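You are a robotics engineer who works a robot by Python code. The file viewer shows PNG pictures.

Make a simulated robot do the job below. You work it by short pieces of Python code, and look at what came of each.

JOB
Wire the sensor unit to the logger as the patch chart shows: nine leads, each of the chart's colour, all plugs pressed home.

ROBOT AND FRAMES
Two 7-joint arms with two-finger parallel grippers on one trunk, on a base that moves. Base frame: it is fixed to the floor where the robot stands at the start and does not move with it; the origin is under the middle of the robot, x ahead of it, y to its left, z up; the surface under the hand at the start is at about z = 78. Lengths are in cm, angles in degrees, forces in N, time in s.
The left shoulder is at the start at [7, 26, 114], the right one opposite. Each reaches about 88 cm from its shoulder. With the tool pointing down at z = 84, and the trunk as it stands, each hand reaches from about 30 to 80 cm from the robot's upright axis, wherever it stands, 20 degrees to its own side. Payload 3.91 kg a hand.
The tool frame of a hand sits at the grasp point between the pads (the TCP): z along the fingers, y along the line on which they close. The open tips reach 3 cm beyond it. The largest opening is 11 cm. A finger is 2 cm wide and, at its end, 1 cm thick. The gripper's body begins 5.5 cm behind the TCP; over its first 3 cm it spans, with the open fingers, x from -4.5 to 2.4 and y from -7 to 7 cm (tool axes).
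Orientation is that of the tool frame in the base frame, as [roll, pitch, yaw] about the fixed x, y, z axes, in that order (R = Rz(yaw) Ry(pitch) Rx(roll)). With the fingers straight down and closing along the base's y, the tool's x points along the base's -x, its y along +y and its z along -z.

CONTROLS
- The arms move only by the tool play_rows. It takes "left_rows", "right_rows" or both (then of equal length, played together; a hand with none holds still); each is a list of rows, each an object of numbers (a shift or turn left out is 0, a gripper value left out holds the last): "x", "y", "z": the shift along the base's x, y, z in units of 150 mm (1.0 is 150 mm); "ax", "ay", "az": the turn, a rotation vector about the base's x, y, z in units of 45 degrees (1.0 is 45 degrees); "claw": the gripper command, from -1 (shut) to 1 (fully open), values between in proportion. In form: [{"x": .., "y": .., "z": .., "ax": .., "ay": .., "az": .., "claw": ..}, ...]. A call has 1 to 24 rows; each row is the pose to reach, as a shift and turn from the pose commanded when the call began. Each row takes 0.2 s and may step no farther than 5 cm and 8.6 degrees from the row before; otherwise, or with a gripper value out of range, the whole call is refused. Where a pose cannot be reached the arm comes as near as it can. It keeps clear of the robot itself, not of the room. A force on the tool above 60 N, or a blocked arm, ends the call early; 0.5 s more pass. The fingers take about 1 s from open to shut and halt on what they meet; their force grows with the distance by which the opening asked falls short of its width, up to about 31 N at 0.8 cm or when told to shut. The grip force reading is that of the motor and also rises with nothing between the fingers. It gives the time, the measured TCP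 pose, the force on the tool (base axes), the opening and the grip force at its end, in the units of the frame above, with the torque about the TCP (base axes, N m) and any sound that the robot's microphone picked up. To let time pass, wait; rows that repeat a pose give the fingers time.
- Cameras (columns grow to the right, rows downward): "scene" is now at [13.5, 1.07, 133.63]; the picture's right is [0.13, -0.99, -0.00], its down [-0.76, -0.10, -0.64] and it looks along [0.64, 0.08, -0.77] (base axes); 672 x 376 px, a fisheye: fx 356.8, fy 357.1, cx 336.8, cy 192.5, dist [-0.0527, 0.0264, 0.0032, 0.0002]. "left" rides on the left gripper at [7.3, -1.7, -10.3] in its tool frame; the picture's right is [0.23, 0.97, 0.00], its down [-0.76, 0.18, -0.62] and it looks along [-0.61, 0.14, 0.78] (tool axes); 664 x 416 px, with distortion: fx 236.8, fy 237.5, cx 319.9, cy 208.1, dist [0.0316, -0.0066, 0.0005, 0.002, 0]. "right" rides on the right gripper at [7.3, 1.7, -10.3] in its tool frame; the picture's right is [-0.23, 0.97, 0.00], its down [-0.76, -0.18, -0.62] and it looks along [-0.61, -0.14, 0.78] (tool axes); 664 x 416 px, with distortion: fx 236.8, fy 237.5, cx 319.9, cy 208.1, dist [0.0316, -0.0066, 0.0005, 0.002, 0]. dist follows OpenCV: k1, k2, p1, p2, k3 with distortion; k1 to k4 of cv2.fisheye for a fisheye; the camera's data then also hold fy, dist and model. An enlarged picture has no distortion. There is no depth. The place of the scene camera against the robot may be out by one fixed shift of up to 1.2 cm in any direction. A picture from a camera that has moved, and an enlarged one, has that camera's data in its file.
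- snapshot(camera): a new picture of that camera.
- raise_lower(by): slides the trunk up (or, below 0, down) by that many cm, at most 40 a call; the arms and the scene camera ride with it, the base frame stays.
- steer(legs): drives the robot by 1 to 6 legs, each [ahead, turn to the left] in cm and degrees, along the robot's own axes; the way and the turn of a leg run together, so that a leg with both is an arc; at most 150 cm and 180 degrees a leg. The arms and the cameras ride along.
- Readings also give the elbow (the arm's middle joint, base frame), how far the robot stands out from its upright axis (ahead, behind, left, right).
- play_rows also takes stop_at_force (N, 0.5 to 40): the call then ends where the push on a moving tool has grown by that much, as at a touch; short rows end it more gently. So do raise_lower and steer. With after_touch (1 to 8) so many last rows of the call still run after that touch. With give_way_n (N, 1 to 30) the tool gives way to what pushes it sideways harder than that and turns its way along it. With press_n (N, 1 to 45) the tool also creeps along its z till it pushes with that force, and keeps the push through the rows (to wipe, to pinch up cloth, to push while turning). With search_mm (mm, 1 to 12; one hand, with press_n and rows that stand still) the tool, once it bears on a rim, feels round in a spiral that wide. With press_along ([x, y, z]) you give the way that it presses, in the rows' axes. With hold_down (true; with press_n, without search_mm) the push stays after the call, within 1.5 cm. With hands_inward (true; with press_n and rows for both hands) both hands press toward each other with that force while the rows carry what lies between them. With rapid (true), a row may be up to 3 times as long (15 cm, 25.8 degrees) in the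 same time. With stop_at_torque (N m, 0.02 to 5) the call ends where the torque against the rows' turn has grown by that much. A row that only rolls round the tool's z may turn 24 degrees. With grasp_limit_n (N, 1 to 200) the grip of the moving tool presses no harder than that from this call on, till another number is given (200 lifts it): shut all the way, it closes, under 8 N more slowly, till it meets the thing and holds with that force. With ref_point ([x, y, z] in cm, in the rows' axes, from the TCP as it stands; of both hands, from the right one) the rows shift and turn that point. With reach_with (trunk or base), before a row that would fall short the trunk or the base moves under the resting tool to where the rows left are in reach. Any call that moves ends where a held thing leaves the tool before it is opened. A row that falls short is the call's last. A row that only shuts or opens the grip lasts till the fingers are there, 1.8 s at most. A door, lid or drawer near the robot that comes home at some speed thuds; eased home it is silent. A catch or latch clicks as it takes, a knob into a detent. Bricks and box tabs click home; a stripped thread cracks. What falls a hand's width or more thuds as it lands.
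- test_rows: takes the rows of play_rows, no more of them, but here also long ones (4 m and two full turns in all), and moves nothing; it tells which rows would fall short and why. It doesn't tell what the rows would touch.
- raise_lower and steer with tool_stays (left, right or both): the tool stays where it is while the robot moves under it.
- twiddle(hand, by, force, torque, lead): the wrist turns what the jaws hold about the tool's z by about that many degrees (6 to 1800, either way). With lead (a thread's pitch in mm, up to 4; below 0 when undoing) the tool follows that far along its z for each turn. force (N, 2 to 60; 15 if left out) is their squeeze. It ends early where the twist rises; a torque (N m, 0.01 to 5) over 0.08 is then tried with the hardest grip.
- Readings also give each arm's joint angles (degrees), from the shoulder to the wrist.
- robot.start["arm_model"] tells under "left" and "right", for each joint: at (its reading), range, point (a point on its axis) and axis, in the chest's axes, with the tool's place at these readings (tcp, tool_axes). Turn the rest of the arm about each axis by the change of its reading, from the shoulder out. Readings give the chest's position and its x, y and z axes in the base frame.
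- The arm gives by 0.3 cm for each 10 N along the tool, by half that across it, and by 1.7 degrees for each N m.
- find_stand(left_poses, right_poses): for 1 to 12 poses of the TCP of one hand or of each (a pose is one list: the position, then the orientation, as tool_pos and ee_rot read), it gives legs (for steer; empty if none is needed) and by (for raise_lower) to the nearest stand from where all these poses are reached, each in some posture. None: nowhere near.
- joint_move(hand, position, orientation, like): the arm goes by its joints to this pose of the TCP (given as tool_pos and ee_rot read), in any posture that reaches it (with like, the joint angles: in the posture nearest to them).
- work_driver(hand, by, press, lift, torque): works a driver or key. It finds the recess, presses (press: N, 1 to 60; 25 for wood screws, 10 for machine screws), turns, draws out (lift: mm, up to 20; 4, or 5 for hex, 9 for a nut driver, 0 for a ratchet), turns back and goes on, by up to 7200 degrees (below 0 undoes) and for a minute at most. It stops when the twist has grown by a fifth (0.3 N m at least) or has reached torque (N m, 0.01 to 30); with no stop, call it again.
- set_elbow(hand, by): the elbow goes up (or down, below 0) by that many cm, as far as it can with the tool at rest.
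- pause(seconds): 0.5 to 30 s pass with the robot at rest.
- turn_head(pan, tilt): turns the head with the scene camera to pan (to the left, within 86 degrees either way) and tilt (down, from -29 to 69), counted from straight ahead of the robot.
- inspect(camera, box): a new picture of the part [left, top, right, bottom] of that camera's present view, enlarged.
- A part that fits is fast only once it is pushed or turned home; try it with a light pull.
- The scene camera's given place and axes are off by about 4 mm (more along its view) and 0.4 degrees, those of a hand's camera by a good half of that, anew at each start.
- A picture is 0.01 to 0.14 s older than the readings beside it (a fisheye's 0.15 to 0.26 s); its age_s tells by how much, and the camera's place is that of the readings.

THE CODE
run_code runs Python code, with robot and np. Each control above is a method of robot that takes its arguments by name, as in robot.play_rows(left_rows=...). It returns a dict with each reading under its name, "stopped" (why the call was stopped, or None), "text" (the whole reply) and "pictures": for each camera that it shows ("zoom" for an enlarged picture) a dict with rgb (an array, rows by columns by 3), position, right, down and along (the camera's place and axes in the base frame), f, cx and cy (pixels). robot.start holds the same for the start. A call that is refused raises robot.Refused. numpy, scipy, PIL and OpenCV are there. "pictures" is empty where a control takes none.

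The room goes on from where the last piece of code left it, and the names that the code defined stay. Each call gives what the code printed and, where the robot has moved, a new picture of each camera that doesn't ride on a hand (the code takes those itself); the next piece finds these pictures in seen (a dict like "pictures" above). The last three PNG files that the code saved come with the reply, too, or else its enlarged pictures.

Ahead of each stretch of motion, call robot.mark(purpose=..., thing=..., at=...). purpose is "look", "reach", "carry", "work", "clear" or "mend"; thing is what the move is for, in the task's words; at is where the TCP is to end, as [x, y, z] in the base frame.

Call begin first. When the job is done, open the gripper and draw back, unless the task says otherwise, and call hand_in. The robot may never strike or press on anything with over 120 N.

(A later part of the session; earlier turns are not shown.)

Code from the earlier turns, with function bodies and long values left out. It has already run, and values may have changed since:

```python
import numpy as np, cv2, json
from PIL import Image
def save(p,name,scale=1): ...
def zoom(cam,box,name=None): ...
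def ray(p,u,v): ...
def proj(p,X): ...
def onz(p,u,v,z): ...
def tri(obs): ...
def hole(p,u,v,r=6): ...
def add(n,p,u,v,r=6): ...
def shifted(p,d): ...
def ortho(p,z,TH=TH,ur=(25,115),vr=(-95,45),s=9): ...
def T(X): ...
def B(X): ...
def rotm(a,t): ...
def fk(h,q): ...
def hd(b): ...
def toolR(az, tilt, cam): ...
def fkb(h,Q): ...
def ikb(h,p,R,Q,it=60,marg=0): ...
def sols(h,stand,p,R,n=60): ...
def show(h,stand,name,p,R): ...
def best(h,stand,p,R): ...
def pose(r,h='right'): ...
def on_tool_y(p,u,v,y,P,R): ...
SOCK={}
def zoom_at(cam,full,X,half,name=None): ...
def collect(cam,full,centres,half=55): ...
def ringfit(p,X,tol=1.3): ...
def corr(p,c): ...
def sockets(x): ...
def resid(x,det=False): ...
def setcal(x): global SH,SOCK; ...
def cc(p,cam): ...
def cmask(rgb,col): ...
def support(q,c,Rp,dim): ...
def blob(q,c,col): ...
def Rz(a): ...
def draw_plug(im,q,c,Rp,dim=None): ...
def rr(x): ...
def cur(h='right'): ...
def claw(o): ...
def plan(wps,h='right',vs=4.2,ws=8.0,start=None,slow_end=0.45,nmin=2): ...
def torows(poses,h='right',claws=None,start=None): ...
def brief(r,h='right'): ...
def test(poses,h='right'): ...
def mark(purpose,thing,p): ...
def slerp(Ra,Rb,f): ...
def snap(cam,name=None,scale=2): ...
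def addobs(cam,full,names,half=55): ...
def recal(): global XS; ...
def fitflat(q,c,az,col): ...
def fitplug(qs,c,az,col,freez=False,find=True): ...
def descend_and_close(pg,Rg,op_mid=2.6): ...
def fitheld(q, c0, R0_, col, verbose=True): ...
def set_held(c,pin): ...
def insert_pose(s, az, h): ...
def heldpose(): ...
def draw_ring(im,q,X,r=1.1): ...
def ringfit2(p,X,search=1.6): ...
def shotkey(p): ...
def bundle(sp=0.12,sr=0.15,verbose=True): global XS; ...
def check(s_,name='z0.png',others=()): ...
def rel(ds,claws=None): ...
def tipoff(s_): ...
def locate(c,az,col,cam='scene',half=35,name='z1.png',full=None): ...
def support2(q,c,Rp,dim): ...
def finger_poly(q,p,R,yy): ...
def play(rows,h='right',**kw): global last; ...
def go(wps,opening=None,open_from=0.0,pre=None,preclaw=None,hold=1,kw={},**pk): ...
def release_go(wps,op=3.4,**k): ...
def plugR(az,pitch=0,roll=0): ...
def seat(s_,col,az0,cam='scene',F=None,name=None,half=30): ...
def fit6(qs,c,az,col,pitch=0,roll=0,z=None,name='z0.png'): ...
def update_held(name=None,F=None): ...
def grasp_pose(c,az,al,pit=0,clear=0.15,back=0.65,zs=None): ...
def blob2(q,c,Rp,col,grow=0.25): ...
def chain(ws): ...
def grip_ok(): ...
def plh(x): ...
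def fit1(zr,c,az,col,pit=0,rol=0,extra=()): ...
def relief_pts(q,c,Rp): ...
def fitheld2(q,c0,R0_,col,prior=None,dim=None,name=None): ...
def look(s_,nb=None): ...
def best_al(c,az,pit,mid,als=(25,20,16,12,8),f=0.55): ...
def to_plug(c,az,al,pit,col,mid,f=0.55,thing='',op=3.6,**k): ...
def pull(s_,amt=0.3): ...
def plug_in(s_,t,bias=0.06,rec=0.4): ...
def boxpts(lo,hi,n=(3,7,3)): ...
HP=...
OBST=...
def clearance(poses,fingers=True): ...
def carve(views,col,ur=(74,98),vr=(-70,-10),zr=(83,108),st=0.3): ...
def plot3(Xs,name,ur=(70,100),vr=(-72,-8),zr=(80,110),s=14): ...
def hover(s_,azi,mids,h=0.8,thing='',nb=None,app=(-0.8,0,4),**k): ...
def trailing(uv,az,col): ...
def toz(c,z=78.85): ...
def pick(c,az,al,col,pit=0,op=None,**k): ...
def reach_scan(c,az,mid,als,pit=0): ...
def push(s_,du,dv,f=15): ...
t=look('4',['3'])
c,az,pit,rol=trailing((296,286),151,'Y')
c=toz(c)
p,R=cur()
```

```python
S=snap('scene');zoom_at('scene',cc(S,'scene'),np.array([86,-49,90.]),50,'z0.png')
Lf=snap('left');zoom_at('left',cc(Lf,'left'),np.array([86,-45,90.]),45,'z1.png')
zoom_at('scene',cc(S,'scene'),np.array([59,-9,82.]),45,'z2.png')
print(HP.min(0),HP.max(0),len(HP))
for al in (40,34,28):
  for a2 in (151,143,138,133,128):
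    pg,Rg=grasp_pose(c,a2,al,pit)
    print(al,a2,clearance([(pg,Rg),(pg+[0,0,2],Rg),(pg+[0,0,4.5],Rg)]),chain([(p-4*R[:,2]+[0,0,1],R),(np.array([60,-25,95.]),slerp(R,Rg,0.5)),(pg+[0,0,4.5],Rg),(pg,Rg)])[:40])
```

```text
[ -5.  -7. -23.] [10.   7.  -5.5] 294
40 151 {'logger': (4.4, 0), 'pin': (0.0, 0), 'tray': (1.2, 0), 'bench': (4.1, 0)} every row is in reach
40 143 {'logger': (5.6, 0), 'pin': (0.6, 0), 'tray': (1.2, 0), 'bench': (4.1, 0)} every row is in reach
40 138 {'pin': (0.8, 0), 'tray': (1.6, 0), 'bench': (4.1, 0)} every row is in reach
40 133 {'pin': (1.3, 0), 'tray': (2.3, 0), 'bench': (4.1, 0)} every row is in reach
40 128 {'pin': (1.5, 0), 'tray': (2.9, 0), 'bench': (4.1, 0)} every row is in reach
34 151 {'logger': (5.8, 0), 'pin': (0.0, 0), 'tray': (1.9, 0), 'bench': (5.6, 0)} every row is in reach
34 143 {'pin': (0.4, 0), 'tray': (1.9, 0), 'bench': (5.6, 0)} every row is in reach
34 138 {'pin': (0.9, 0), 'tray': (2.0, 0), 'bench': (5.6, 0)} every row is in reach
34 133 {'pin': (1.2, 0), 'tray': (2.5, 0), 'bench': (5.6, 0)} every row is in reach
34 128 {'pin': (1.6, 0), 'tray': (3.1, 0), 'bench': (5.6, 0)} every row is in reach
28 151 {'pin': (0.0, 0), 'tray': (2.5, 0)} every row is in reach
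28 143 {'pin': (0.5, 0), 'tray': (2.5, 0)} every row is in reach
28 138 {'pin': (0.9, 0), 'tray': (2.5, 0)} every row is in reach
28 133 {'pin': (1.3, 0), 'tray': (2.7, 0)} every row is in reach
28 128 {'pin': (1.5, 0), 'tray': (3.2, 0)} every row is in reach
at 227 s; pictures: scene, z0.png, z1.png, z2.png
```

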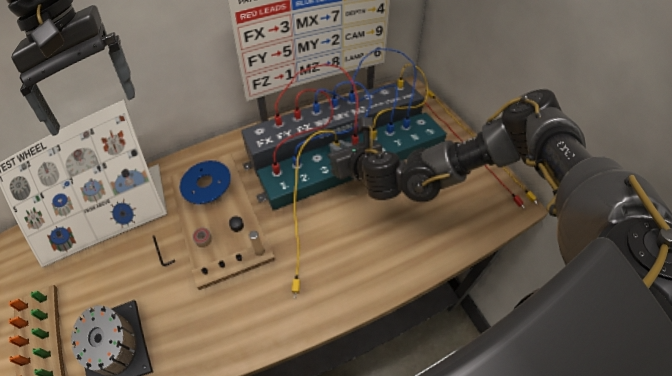

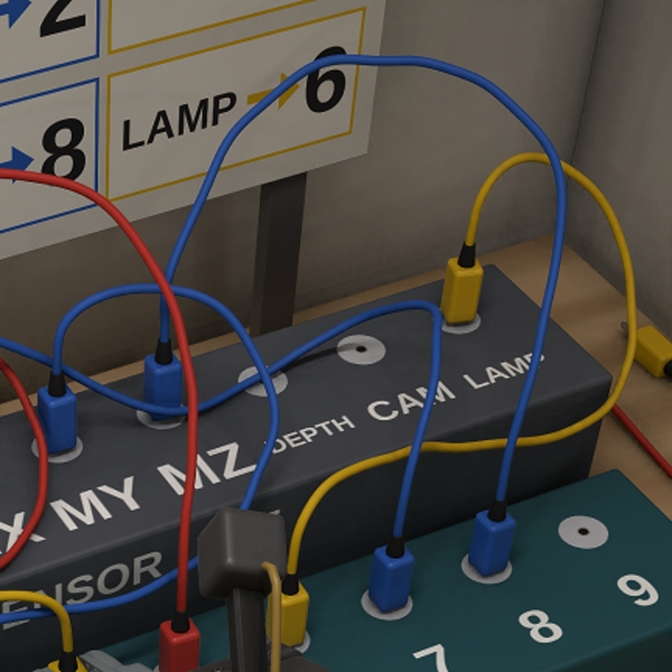

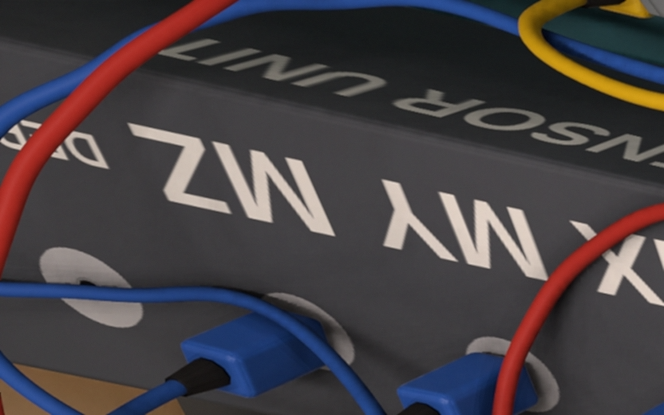

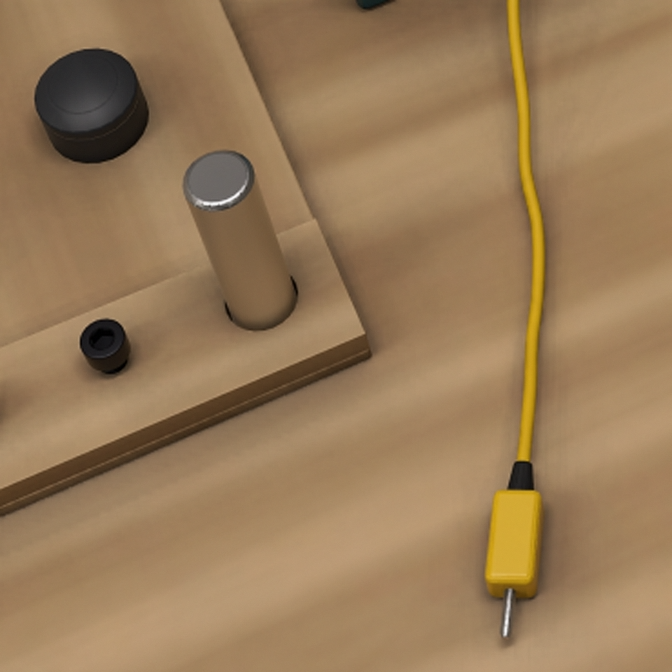

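```python
def grasp_off(c,az,al,pit,off,**k):
    c2=c+off*hd(az-90)
    return c2,grasp_pose(c2,az,al,pit,**k)
for al in (40,36):
  for a2 in (151,146,141):
    for off in (1.0,1.6,2.2):
        c2,(pg,Rg)=grasp_off(c,a2,al,pit,off)
        print(al,a2,off,clearance([(pg,Rg),(pg+[0,0,2],Rg),(pg+[0,0,4.5],Rg)]))
Lf=snap('left','l.png',1.5);ql=zoom_at('left',cc(Lf,'left'),np.array([62,-6.7,84.]),30,'z1.png')
qs=zoom_at('scene',cc(S,'scene'),np.array([62,-6.7,84.]),25,'z2.png')
```

```text
40 151 1.0 {'logger': (4.0, 0), 'pin': (0.0, 0), 'tray': (1.2, 0), 'bench': (4.1, 0)}
40 151 1.6 {'logger': (3.7, 0), 'pin': (0.0, 0), 'tray': (1.2, 0), 'bench': (4.1, 0)}
40 151 2.2 {'logger': (3.5, 0), 'pin': (0.0, 0), 'tray': (1.2, 0), 'bench': (4.1, 0)}
40 146 1.0 {'logger': (4.6, 0), 'pin': (0.0, 0), 'tray': (1.2, 0), 'bench': (4.1, 0)}
40 146 1.6 {'logger': (4.3, 0), 'pin': (0.0, 0), 'tray': (1.2, 0), 'bench': (4.1, 0)}
40 146 2.2 {'logger': (4.0, 0), 'pin': (0.0, 0), 'tray': (1.2, 0), 'bench': (4.1, 0)}
40 141 1.0 {'logger': (5.4, 0), 'pin': (0.0, 0), 'tray': (1.2, 0), 'bench': (4.1, 0)}
40 141 1.6 {'logger': (5.1, 0), 'pin': (0.0, 0), 'tray': (1.2, 0), 'bench': (4.1, 0)}
40 141 2.2 {'logger': (4.7, 0), 'pin': (0.0, 0), 'tray': (1.2, 0), 'bench': (4.1, 0)}
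36 151 1.0 {'logger': (5.0, 0), 'pin': (0.0, 0), 'tray': (1.6, 0), 'bench': (5.1, 0)}
36 151 1.6 {'logger': (4.7, 0), 'pin': (0.0, 0), 'tray': (1.6, 0), 'bench': (5.1, 0)}
36 151 2.2 {'logger': (4.5, 0), 'pin': (0.0, 0), 'tray': (1.6, 0), 'bench': (5.1, 0)}
36 146 1.0 {'logger': (5.6, 0), 'pin': (0.0, 0), 'tray': (1.6, 0), 'bench': (5.1, 0)}
36 146 1.6 {'logger': (5.3, 0), 'pin': (0.0, 0), 'tray': (1.6, 0), 'bench': (5.1, 0)}
36 146 2.2 {'logger': (5.0, 0), 'pin': (0.0, 0), 'tray': (1.6, 0), 'bench': (5.1, 0)}
36 141 1.0 {'pin': (0.0, 0), 'tray': (1.6, 0), 'bench': (5.1, 0)}
36 141 1.6 {'logger': (5.9, 0), 'pin': (0.0, 0), 'tray': (1.6, 0), 'bench': (5.1, 0)}
36 141 2.2 {'logger': (5.6, 0), 'pin': (0.0, 0), 'tray': (1.6, 0), 'bench': (5.1, 0)}
at 227 s; pictures: l.png, z1.png, z2.png
```

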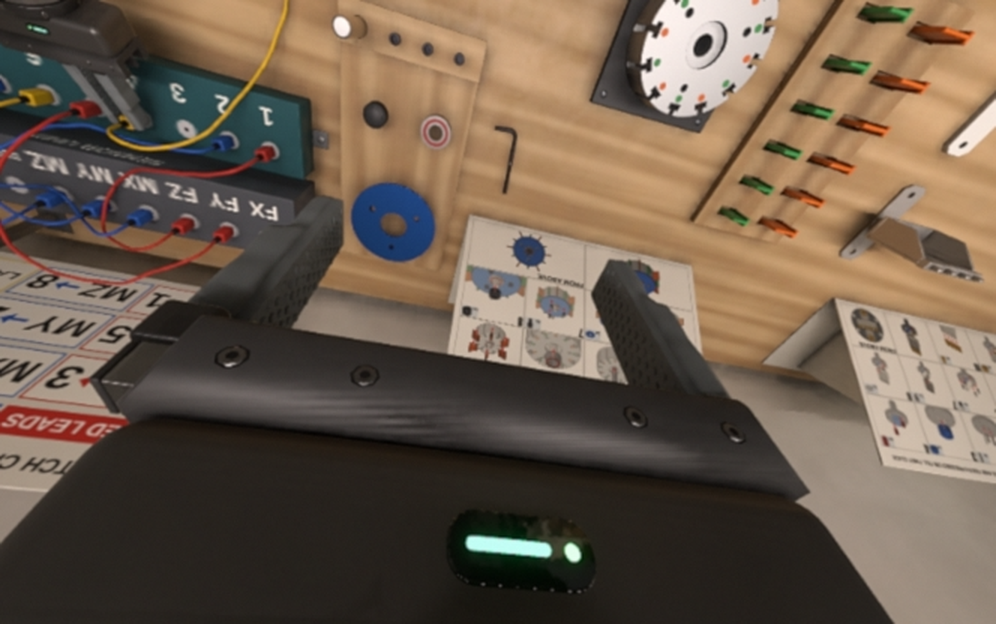

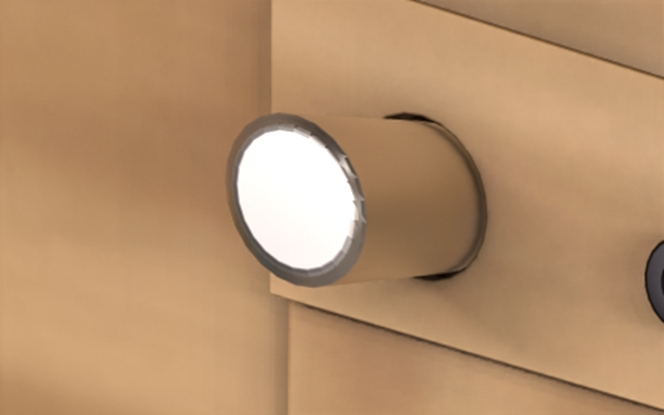

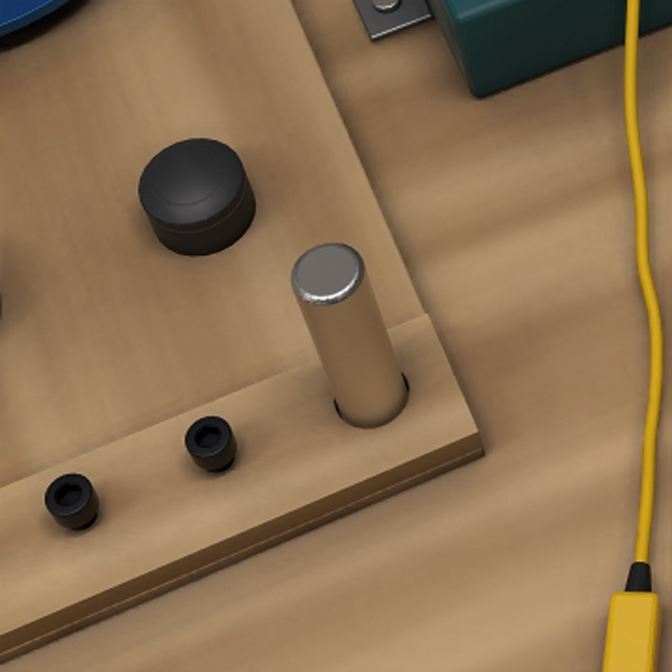

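```python
X,e=tri([(cc(ql,'left'),296,199),(cc(qs,'scene'),328,271)]);print(T(X),e)
def grasp_off(c,az,al,pit,off,**k):
    c2=c+off*hd(az+90)
    return c2,grasp_pose(c2,az,al,pit,**k)
for al in (40,36):
  for a2 in (151,146,141):
    for off in (1.0,1.6,2.2):
        c2,(pg,Rg)=grasp_off(c,a2,al,pit,off)
        print(al,a2,off,clearance([(pg,Rg),(pg+[0,0,2],Rg),(pg+[0,0,4.5],Rg)]))
```

```text
[62.34 -6.77 86.46] [0.11884325663873786, 0.11884325663874458]
40 151 1.0 {'logger': (4.8, 0), 'pin': (0.7, 0), 'tray': (1.2, 0), 'bench': (4.1, 0)}
40 151 1.6 {'logger': (5.1, 0), 'pin': (1.2, 0), 'tray': (1.2, 0), 'bench': (4.1, 0)}
40 151 2.2 {'logger': (5.4, 0), 'pin': (1.8, 0), 'tray': (1.4, 0), 'bench': (4.1, 0)}
40 146 1.0 {'logger': (5.6, 0), 'pin': (1.1, 0), 'tray': (1.3, 0), 'bench': (4.1, 0)}
40 146 1.6 {'logger': (6.0, 0), 'pin': (1.7, 0), 'tray': (1.6, 0), 'bench': (4.1, 0)}
40 146 2.2 {'pin': (2.3, 0), 'tray': (1.9, 0), 'bench': (4.1, 0)}
40 141 1.0 {'pin': (1.6, 0), 'tray': (1.8, 0), 'bench': (4.1, 0)}
40 141 1.6 {'pin': (2.2, 0), 'tray': (2.2, 0), 'bench': (4.1, 0)}
40 141 2.2 {'pin': (2.8, 0), 'tray': (2.6, 0), 'bench': (4.1, 0)}
36 151 1.0 {'logger': (5.7, 0), 'pin': (0.7, 0), 'tray': (1.6, 0), 'bench': (5.1, 0)}
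36 151 1.6 {'logger': (6.0, 0), 'pin': (1.2, 0), 'tray': (1.6, 0), 'bench': (5.1, 0)}
36 151 2.2 {'pin': (1.8, 0), 'tray': (1.8, 0), 'bench': (5.1, 0)}
36 146 1.0 {'pin': (1.1, 0), 'tray': (1.7, 0), 'bench': (5.1, 0)}
36 146 1.6 {'pin': (1.7, 0), 'tray': (1.9, 0), 'bench': (5.1, 0)}
36 146 2.2 {'pin': (2.3, 0), 'tray': (2.1, 0), 'bench': (5.1, 0)}
36 141 1.0 {'pin': (1.6, 0), 'tray': (2.0, 0), 'bench': (5.1, 0)}
36 141 1.6 {'pin': (2.2, 0), 'tray': (2.3, 0), 'bench': (5.1, 0)}
36 141 2.2 {'pin': (2.8, 0), 'tray': (2.7, 0), 'bench': (5.1, 0)}
at 227 s; pictures: none, as the robot has not moved
```

```python
AL=39;a2=146
c2,(pg,Rg)=grasp_off(c,a2,AL,pit,1.4,clear=0.03,back=0.62)
p,R=cur()
w=[(p-4*R[:,2]+[0,0,1],R),(np.array([63,-32,95.]),slerp(R,Rg,0.25)),(np.array([55,-20,94.]),slerp(R,Rg,0.75)),(pg+[0,0,4.5],Rg)]
print(clearance(plan(w)),len(plan(w)))
if min(v[0] for v in clearance(plan(w)).values())>1.2:
    mark('reach','other plug of the yellow lead for DEPTH-4',pg)
    r=release_go(w,op=3.2,opening=5.6,open_from=0.5)
    F=snap('right','r.png',1.5);zr=zoom_at('right',cc(F,'right'),c,70)
    c,az,pit,rol=fit1(zr,c,az,'Y',pit)
    S=snap('scene','s.png',2)
```

```text
{'logger': (5.5, 0), 'pin': (2.2, 16), 'tray': (5.7, 16)} 17
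t 231.9 stop: None | tcp [ 52.89 -12.76  85.57] F [-0.05 -0.19  0.3 ] open 5.57 grip 0.1 
   q [78.2, 23.0, -107.9, 86.6, -61.4, 29.0, 8.9] elbow [ 52.99 -38.98 117.68] chest z 125.82
   >> right joints allow a turn about the tool's z of: [170.0, -200.0]
   meas-cmd [0.09 0.13 0.08] [-0.12 -0.04 -0.09]
   rows 20
  plug [ 51.99 -10.6   78.6 ] az,pitch,roll [151.49   1.03  -0.05] lowest 77.89 resid 0.014 []
at 232 s; pictures: scene, r.png, z0.png, s.png
```

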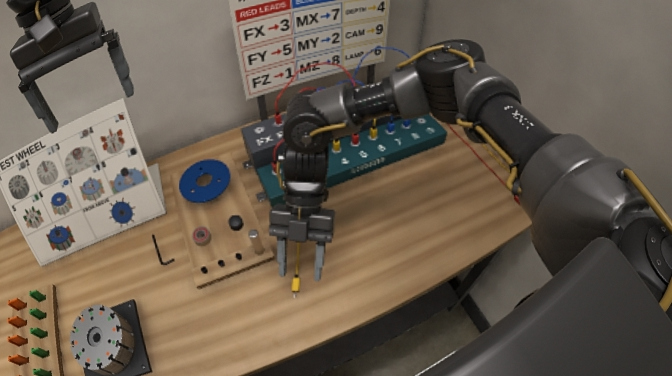

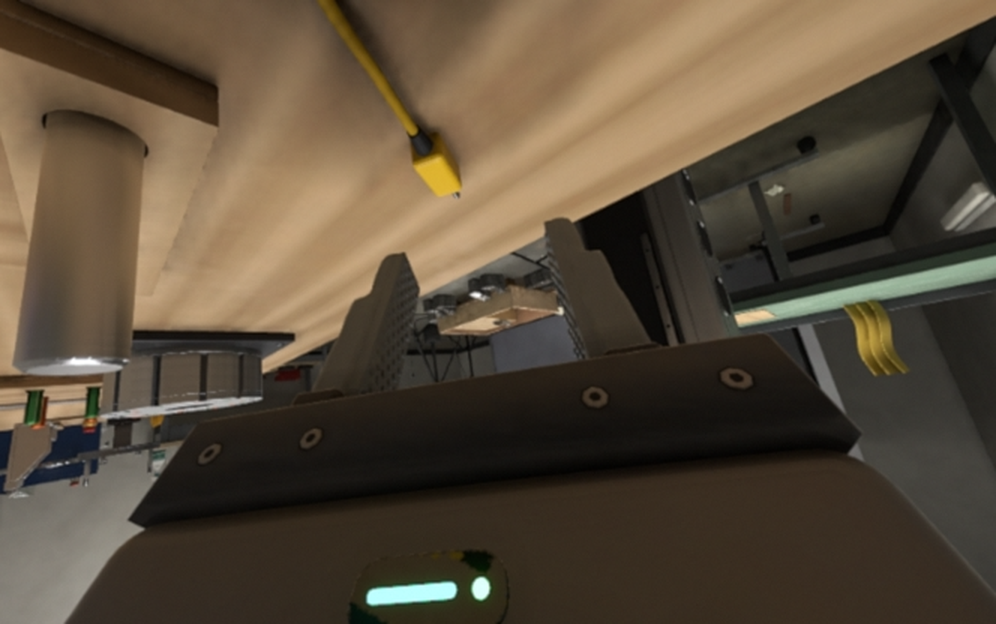

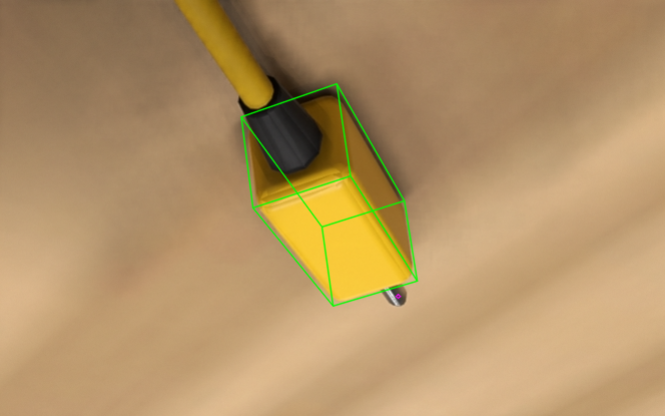

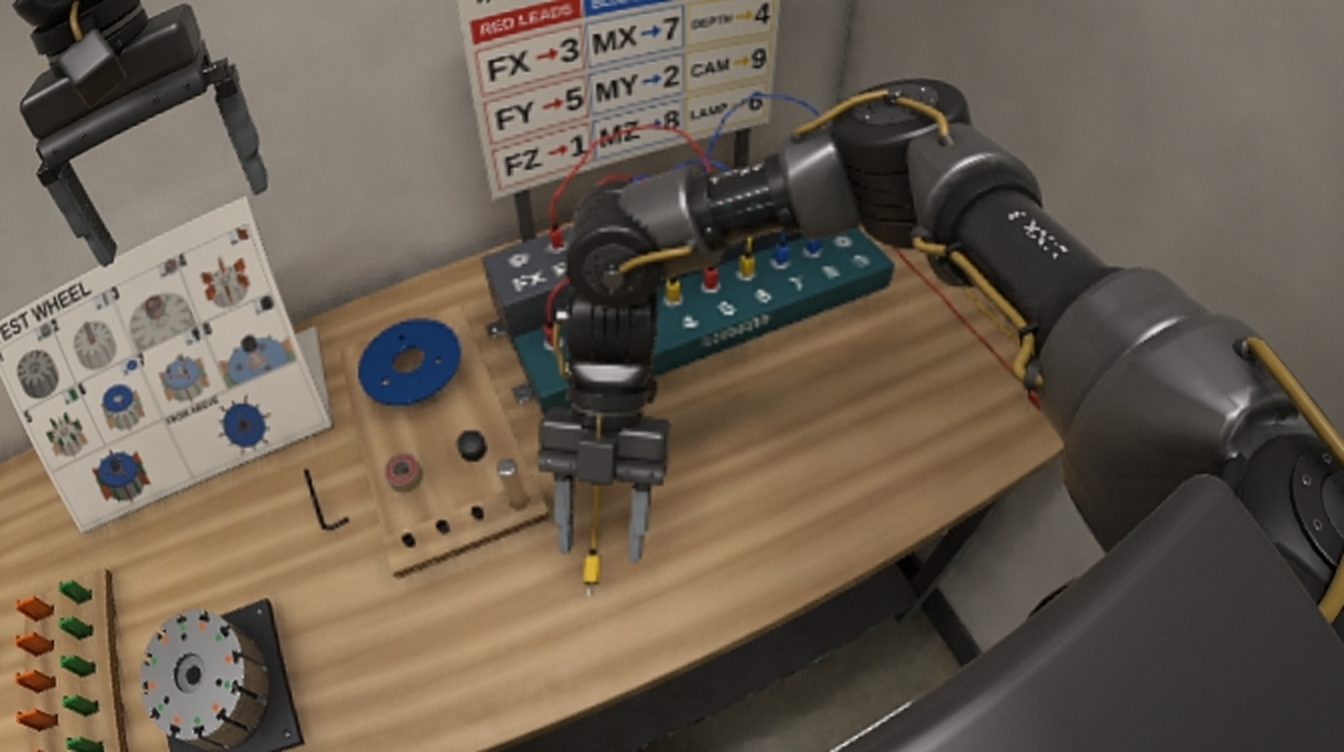

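```python
c=np.array([52.08,-10.67,78.7]);a2=148.5
c2,(pg,Rg)=grasp_off(c,a2,AL,0,1.15,clear=0.05,back=0.62)
print(clearance([(pg,Rg)]))
pick(c2,a2,AL,'Y',0,clear=0.05,back=0.62)
update_held('z0.png',snap('right','r.png',1.5))
```

```text
{'logger': (5.4, 0), 'pin': (1.0, 0), 'tray': (1.2, 0), 'bench': (4.3, 0)}
t 234.1 stop: None | tcp [ 53.12 -12.66  81.02] F [0.34 0.11 0.  ] open 1.28 grip 31.1 
   q [74.8, 18.6, -111.8, 77.5, -60.2, 30.5, 1.4] elbow [ 53.19 -36.3  114.79] chest z 125.82
   >> right joints allow a turn about the tool's z of: [180.0, -190.0]
   meas-cmd [0.1  0.07 0.06] [-0.15  0.01  0.15]
   off the aim [ 0.03 -0.02  0.01]
  held centre [-0.04  0.    3.02] pin [-0.78  0.    0.63] phi 51.0
  in hand: centre [ 0.07 -0.06  2.84] shift [-0.01 -0.11 -0.02  1.26 -0.01  0.03] resid 0.011 n 22 relief 19
  phi 49.7 finger corner behind face 0.48
at 234 s; pictures: scene, pick.png, r.png, z0.png
```

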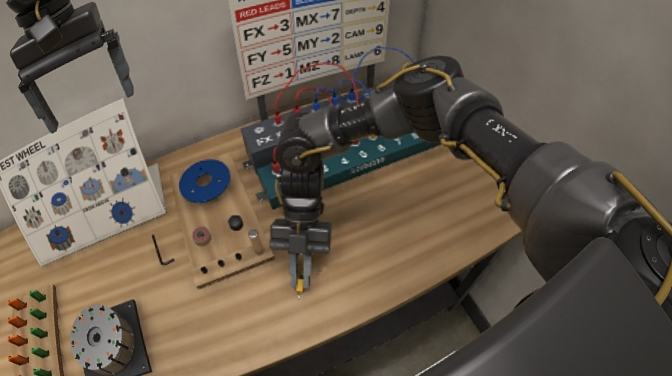

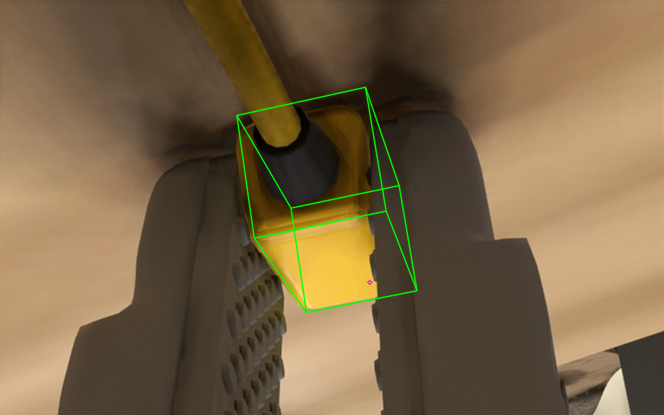

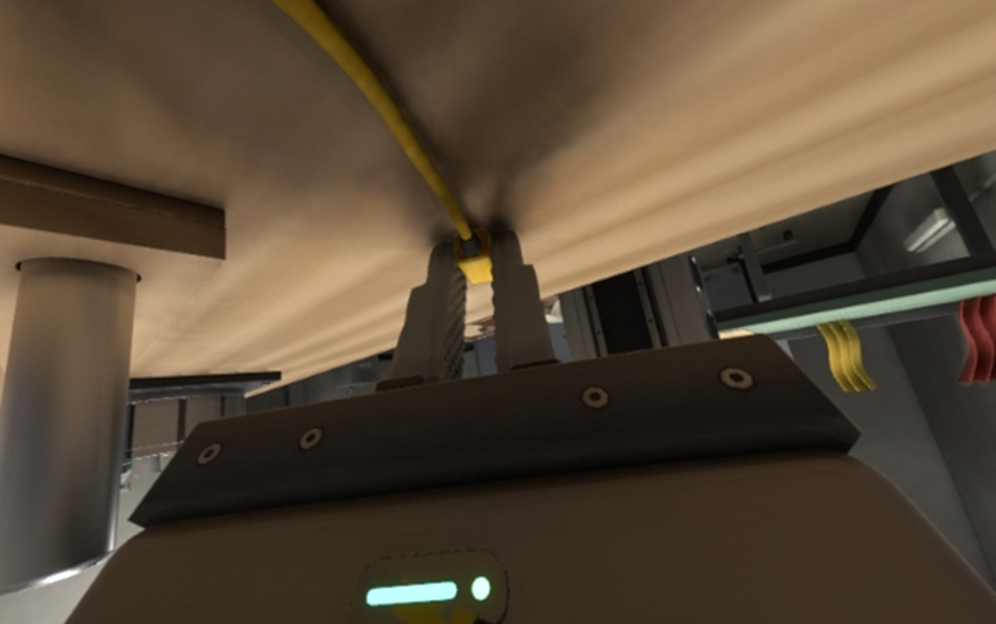

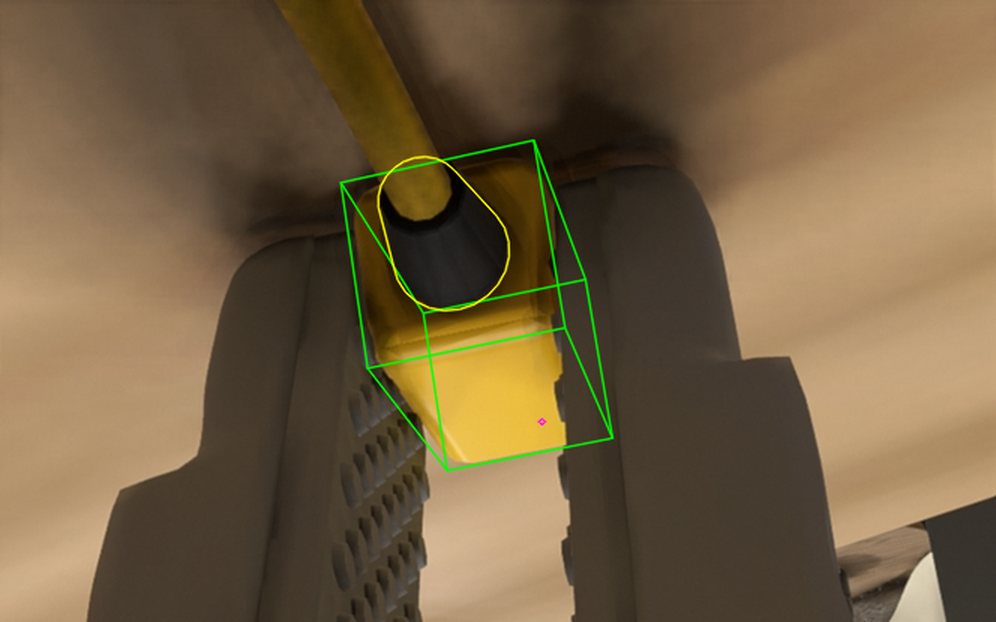

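```python
p,R=cur();pi_,Ri=insert_pose('DEPTH',0,0.8);print(pi_)
w=[(p+[0,-0.8,4.5],R),(np.array([55,-22,91.]),slerp(R,Ri,0.25)),(np.array([63,-39,95.]),slerp(R,Ri,0.75)),(pi_+[-14.5,1.0,4.6],Ri)]
pl=plan(w,vs=3.6,ws=6.6);print(len(pl),clearance(pl),chain(w+[(pi_,Ri)]))
if min(v[0] for v in clearance(pl).values())>0.9:
    mark('carry','yellow plug to sensor socket DEPTH',insert_pose('DEPTH',0,-1.4)[0])
    r=go(w,vs=3.6,ws=6.6)
    F=snap('right','r.png',1.5);S=snap('scene');Lf=snap('left')
    qs=zoom_at('scene',cc(S,'scene'),np.array([86,-49,92.]),50,'z1.png');ql=zoom_at('left',cc(Lf,'left'),np.array([86,-47,92.]),75,'z2.png')
```

```text
[ 87.78 -48.88  92.04]
18 {'pin': (1.1, 0), 'tray': (3.1, 0)} every row is in reach
t 238.2 stop: None | tcp [ 73.41 -47.98  96.81] F [ 0.29 -0.08 -0.7 ] open 1.27 grip 31.2 
   q [88.1, 67.2, -112.6, 100.5, -19.5, -28.1, -71.4] elbow [ 35.11 -61.03 123.84] chest z 125.68
   >> right joints allow a turn about the tool's z of: [250.0, -110.0]
   meas-cmd [ 0.13 -0.1   0.17] [-0.19 -0.16 -0.18]
   rows 19
at 238 s; pictures: scene, r.png, z1.png, z2.png
```

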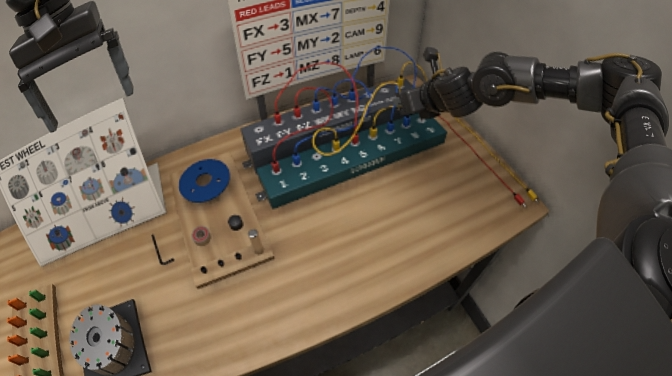

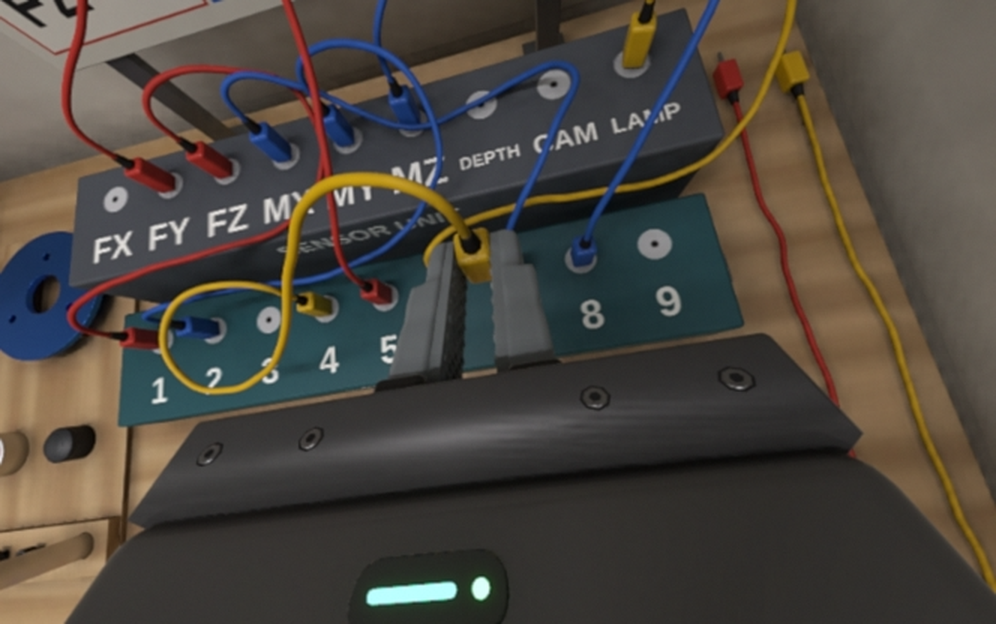

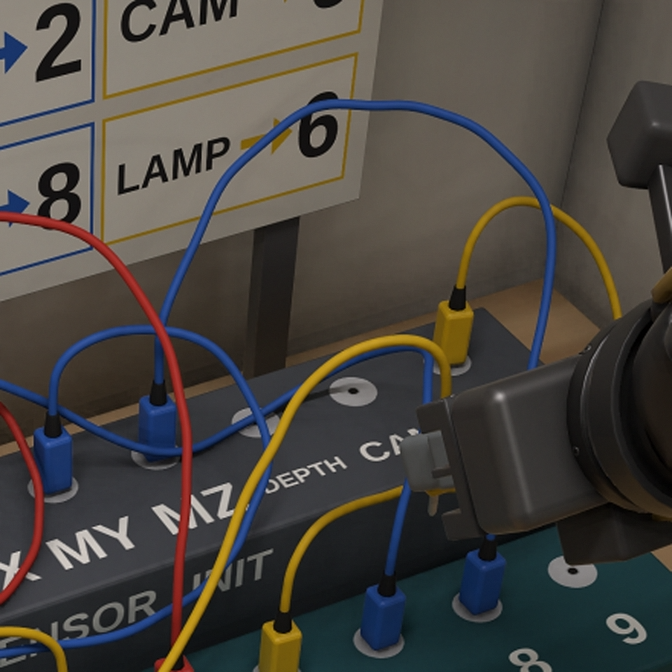

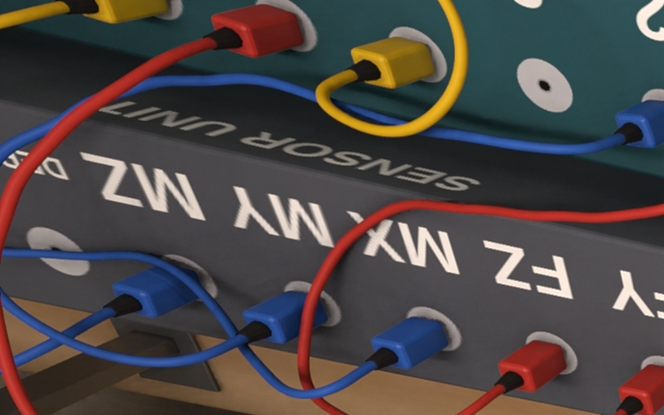

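```python
qr=zoom_at('right',cc(F,'right'),np.array([87,-49,90.]),170,'z0.png')
Xb=carve([cc(qr,'right'),cc(qs,'scene')],'B',ur=(76,96),vr=(-60,-36),zr=(84,106),st=0.15)
Xy=carve([cc(qr,'right'),cc(qs,'scene')],'Y',ur=(76,96),vr=(-60,-36),zr=(84,106),st=0.2)
plot3({'B':Xb,'Y':Xy},'p3.png',ur=(74,98),vr=(-64,-34),zr=(82,106),s=22)
qr2=zoom_at('right',cc(F,'right'),SOCK['DEPTH'],70,'z1.png')
```

```text
at 238 s; pictures: z0.png, p3.png, z1.png
```

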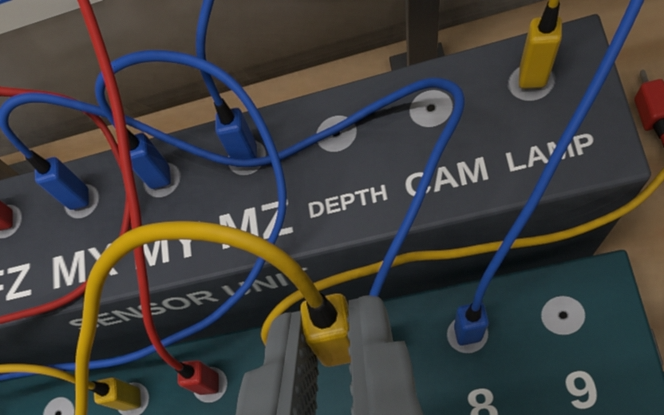

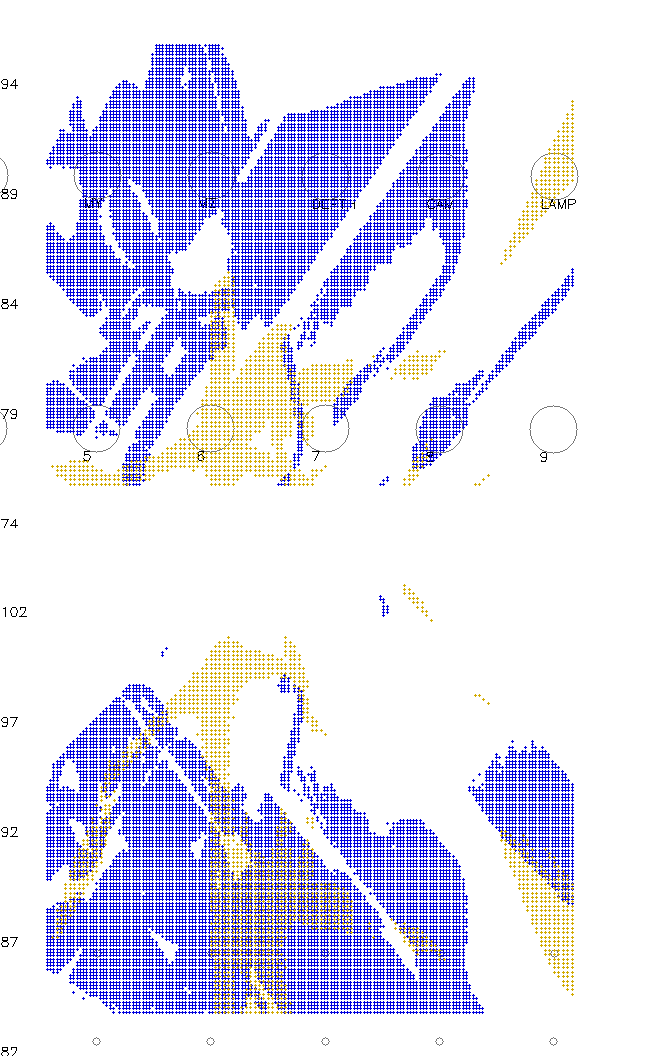

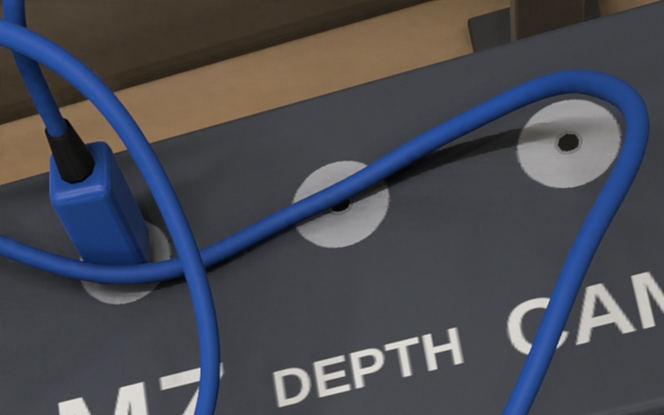

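```python
cmask0=cmask
def cmask(rgb,col):
    a=rgb.astype(float);r,g,b=a[...,0],a[...,1],a[...,2]
    if col=='B': return ((b>1.9*r)&(b>1.35*g)&(b>55)).astype(np.uint8)
    return cmask0(rgb,col)
Xb=carve([cc(qr,'right'),cc(qs,'scene')],'B',ur=(76,96),vr=(-60,-36),zr=(84,106),st=0.15)
Xb2=carve([cc(qr,'right'),cc(ql,'left')],'B',ur=(76,96),vr=(-60,-36),zr=(84,106),st=0.15)
plot3({'B':Xb,'R':Xb2},'p3.png',ur=(74,98),vr=(-64,-34),zr=(82,106),s=22)
cmaskS=cmask;cmask=cmask0
```

```text
at 238 s; pictures: p3.png
```

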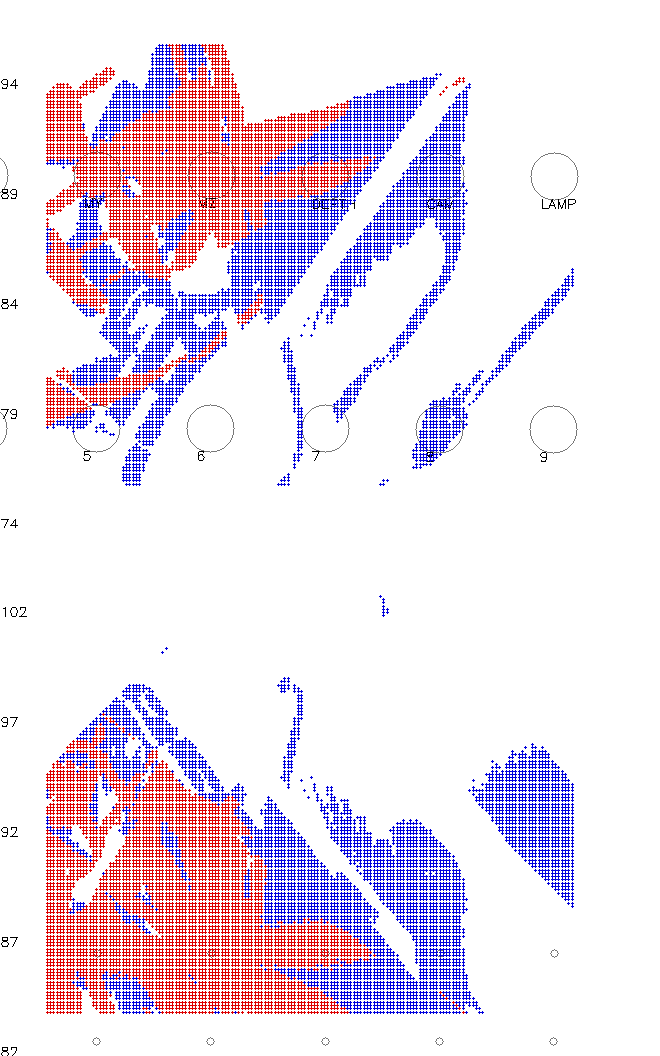

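```python
update_held('z0.png',F)
pi_,Ri=insert_pose('DEPTH',0,0)
def tp(du,dv,dz): return (pi_+[du,dv,dz],Ri)
w=[tp(-8,0.5,5.2),tp(-3.2,-0.4,3.2),tp(-1.6,-1.3,0.7)]
print(clearance(plan(w,vs=2.6)),len(plan(w,vs=2.6)))
r=go(w,vs=2.6)
F=snap('right','r.png',1.5);qr2=zoom_at('right',cc(F,'right'),SOCK['DEPTH']+[0,-2,1],110,'z1.png');update_held('z0.png',F);print(tipoff('DEPTH'))
Lf=snap('left');ql=zoom_at('left',cc(Lf,'left'),SOCK['DEPTH'],30,'z2.png')
```

```text
in hand: centre [0.06 0.08 2.87] shift [-0.01  0.14  0.02 -0.4  -0.03 -0.01] resid 0.008 n 22 relief 19
  phi 50.1 finger corner behind face 0.50
{} 7
t 240.0 stop: None | tcp [ 86.2  -49.86  92.02] F [-0.06  0.53 -0.4 ] open 1.27 grip 31.0 
   q [80.7, 47.1, -112.5, 61.5, -13.4, -8.8, -72.5] elbow [ 44.95 -52.99 120.04] chest z 125.77
   >> right joints allow a turn about the tool's z of: [360.0, -120.0]
   meas-cmd [0.05 0.18 0.07] [-0.19 -0.17  0.12]
   rows 8
  in hand: centre [0.16 0.03 2.92] shift [ 0.09 -0.05  0.05  0.2  -0.03 -0.01] resid 0.008 n 23 relief 19
  phi 49.9 finger corner behind face 0.46
[-1.43 -1.08  0.82]
at 240 s; pictures: scene, z1.png, z0.png, z2.png
```

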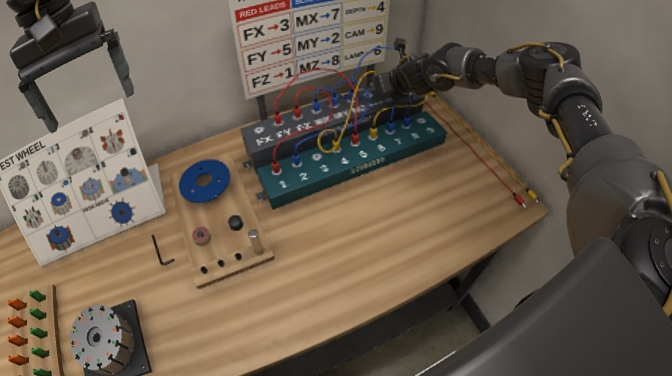

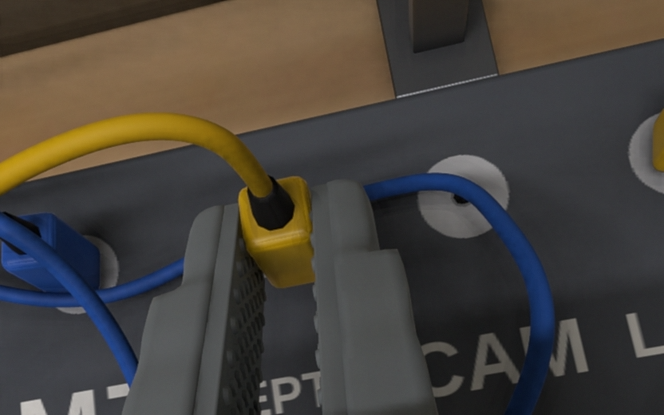

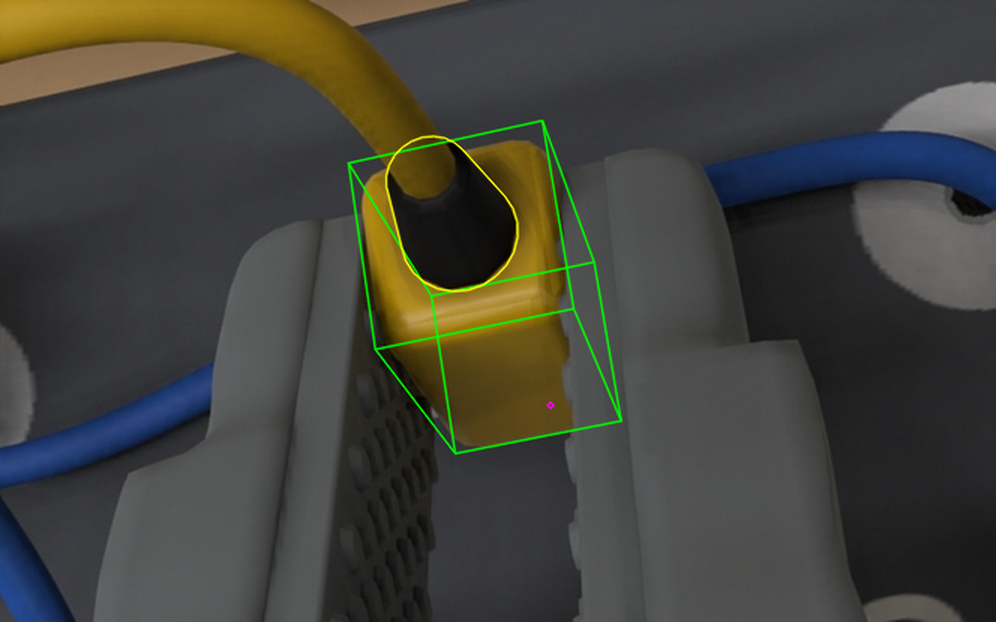

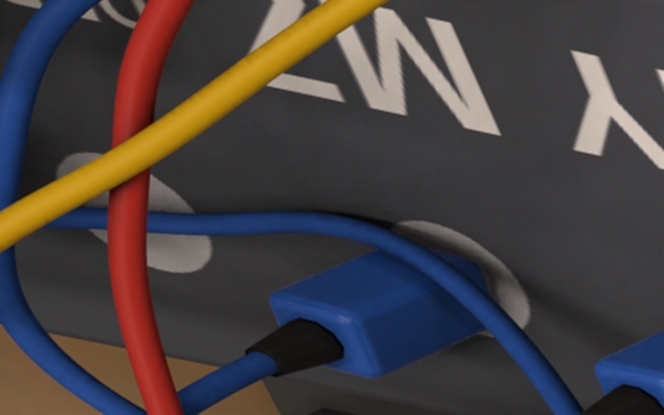

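```python
S=snap('scene');qs=zoom_at('scene',cc(S,'scene'),SOCK['DEPTH']+[0,-1,1.5],22,'z1.png')
c1,Rp=heldpose();q=cc(qs,'scene');Image.fromarray(draw_plug(q['rgb'].copy(),q,c1,Rp)).save('z2.png')
F=snap('right','r.png',1.5)
```

```text
at 240 s; pictures: z1.png, z2.png, r.png
```

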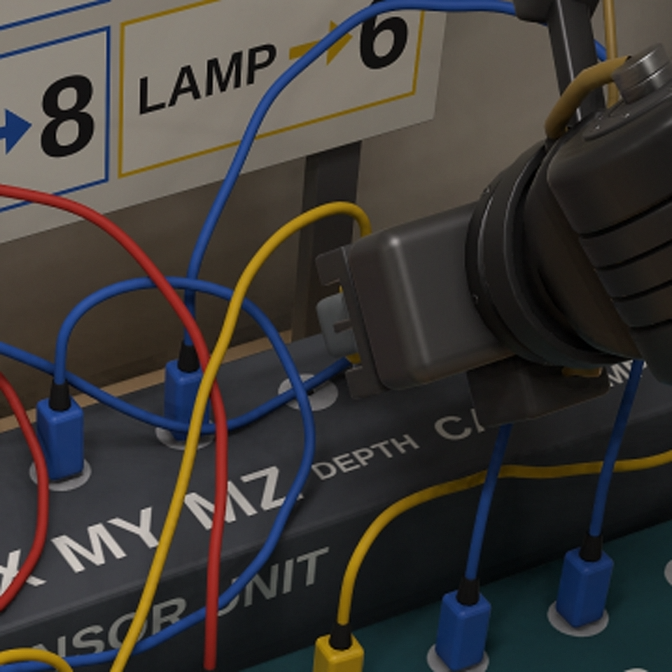

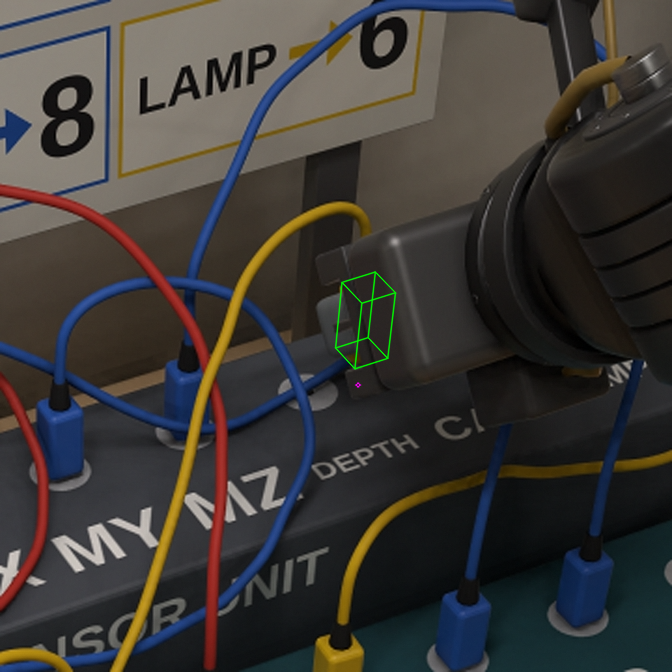

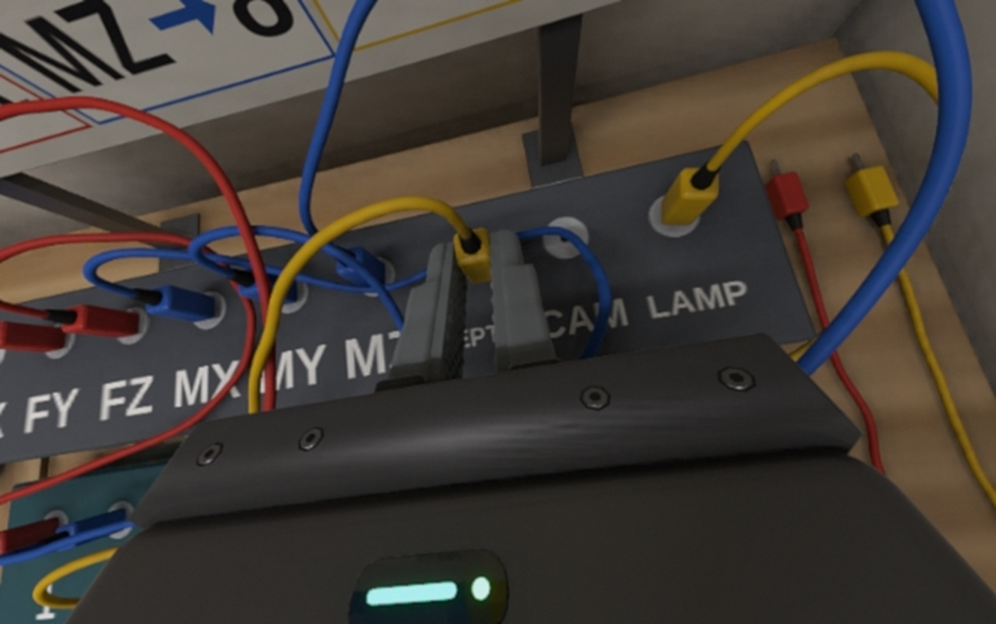

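```python
mark('work','ease the blue cord off socket DEPTH',cur()[0]+[1.43,1.08,-0.6])
ds=[(0.05,0,-0.35),(0.3,0,-0.6),(0.8,0,-0.63),(1.3,0,-0.63),(1.8,0,-0.63),(2.3,0.05,-0.63),(2.8,0.15,-0.63),(3.3,0.3,-0.63),(3.7,0.55,-0.63),(3.75,0.85,-0.62),(3.3,1.05,-0.6),(2.8,1.1,-0.58),(2.3,1.1,-0.56),(1.8,1.1,-0.55),(1.42,1.1,-0.55),(1.42,1.1,-0.55)]
r=play(rel(ds),stop_at_force=5)
F=snap('right');qr2=zoom_at('right',cc(F,'right'),SOCK['DEPTH']+[0,-1,1],110,'z0.png');print(tipoff('DEPTH'))
S=snap('scene');qs=zoom_at('scene',cc(S,'scene'),SOCK['DEPTH']+[0,-1,1.5],22,'z1.png')
Lf=snap('left');ql=zoom_at('left',cc(Lf,'left'),SOCK['DEPTH'],30,'z2.png')
```

```text
t 243.4 stop: None | tcp [ 87.66 -48.72  91.4 ] F [-0.68  0.91 -0.2 ] open 1.27 grip 30.8 
   q [79.3, 43.7, -111.5, 56.6, -13.6, -7.5, -72.4] elbow [ 46.31 -51.11 119.19] chest z 125.76
   >> right joints allow a turn about the tool's z of: [360.0, -120.0]
   meas-cmd [0.09 0.22 0.  ] [-0.19 -0.17  0.12]
[0.03 0.06 0.2 ]
at 243 s; pictures: scene, z0.png, z1.png, z2.png
```

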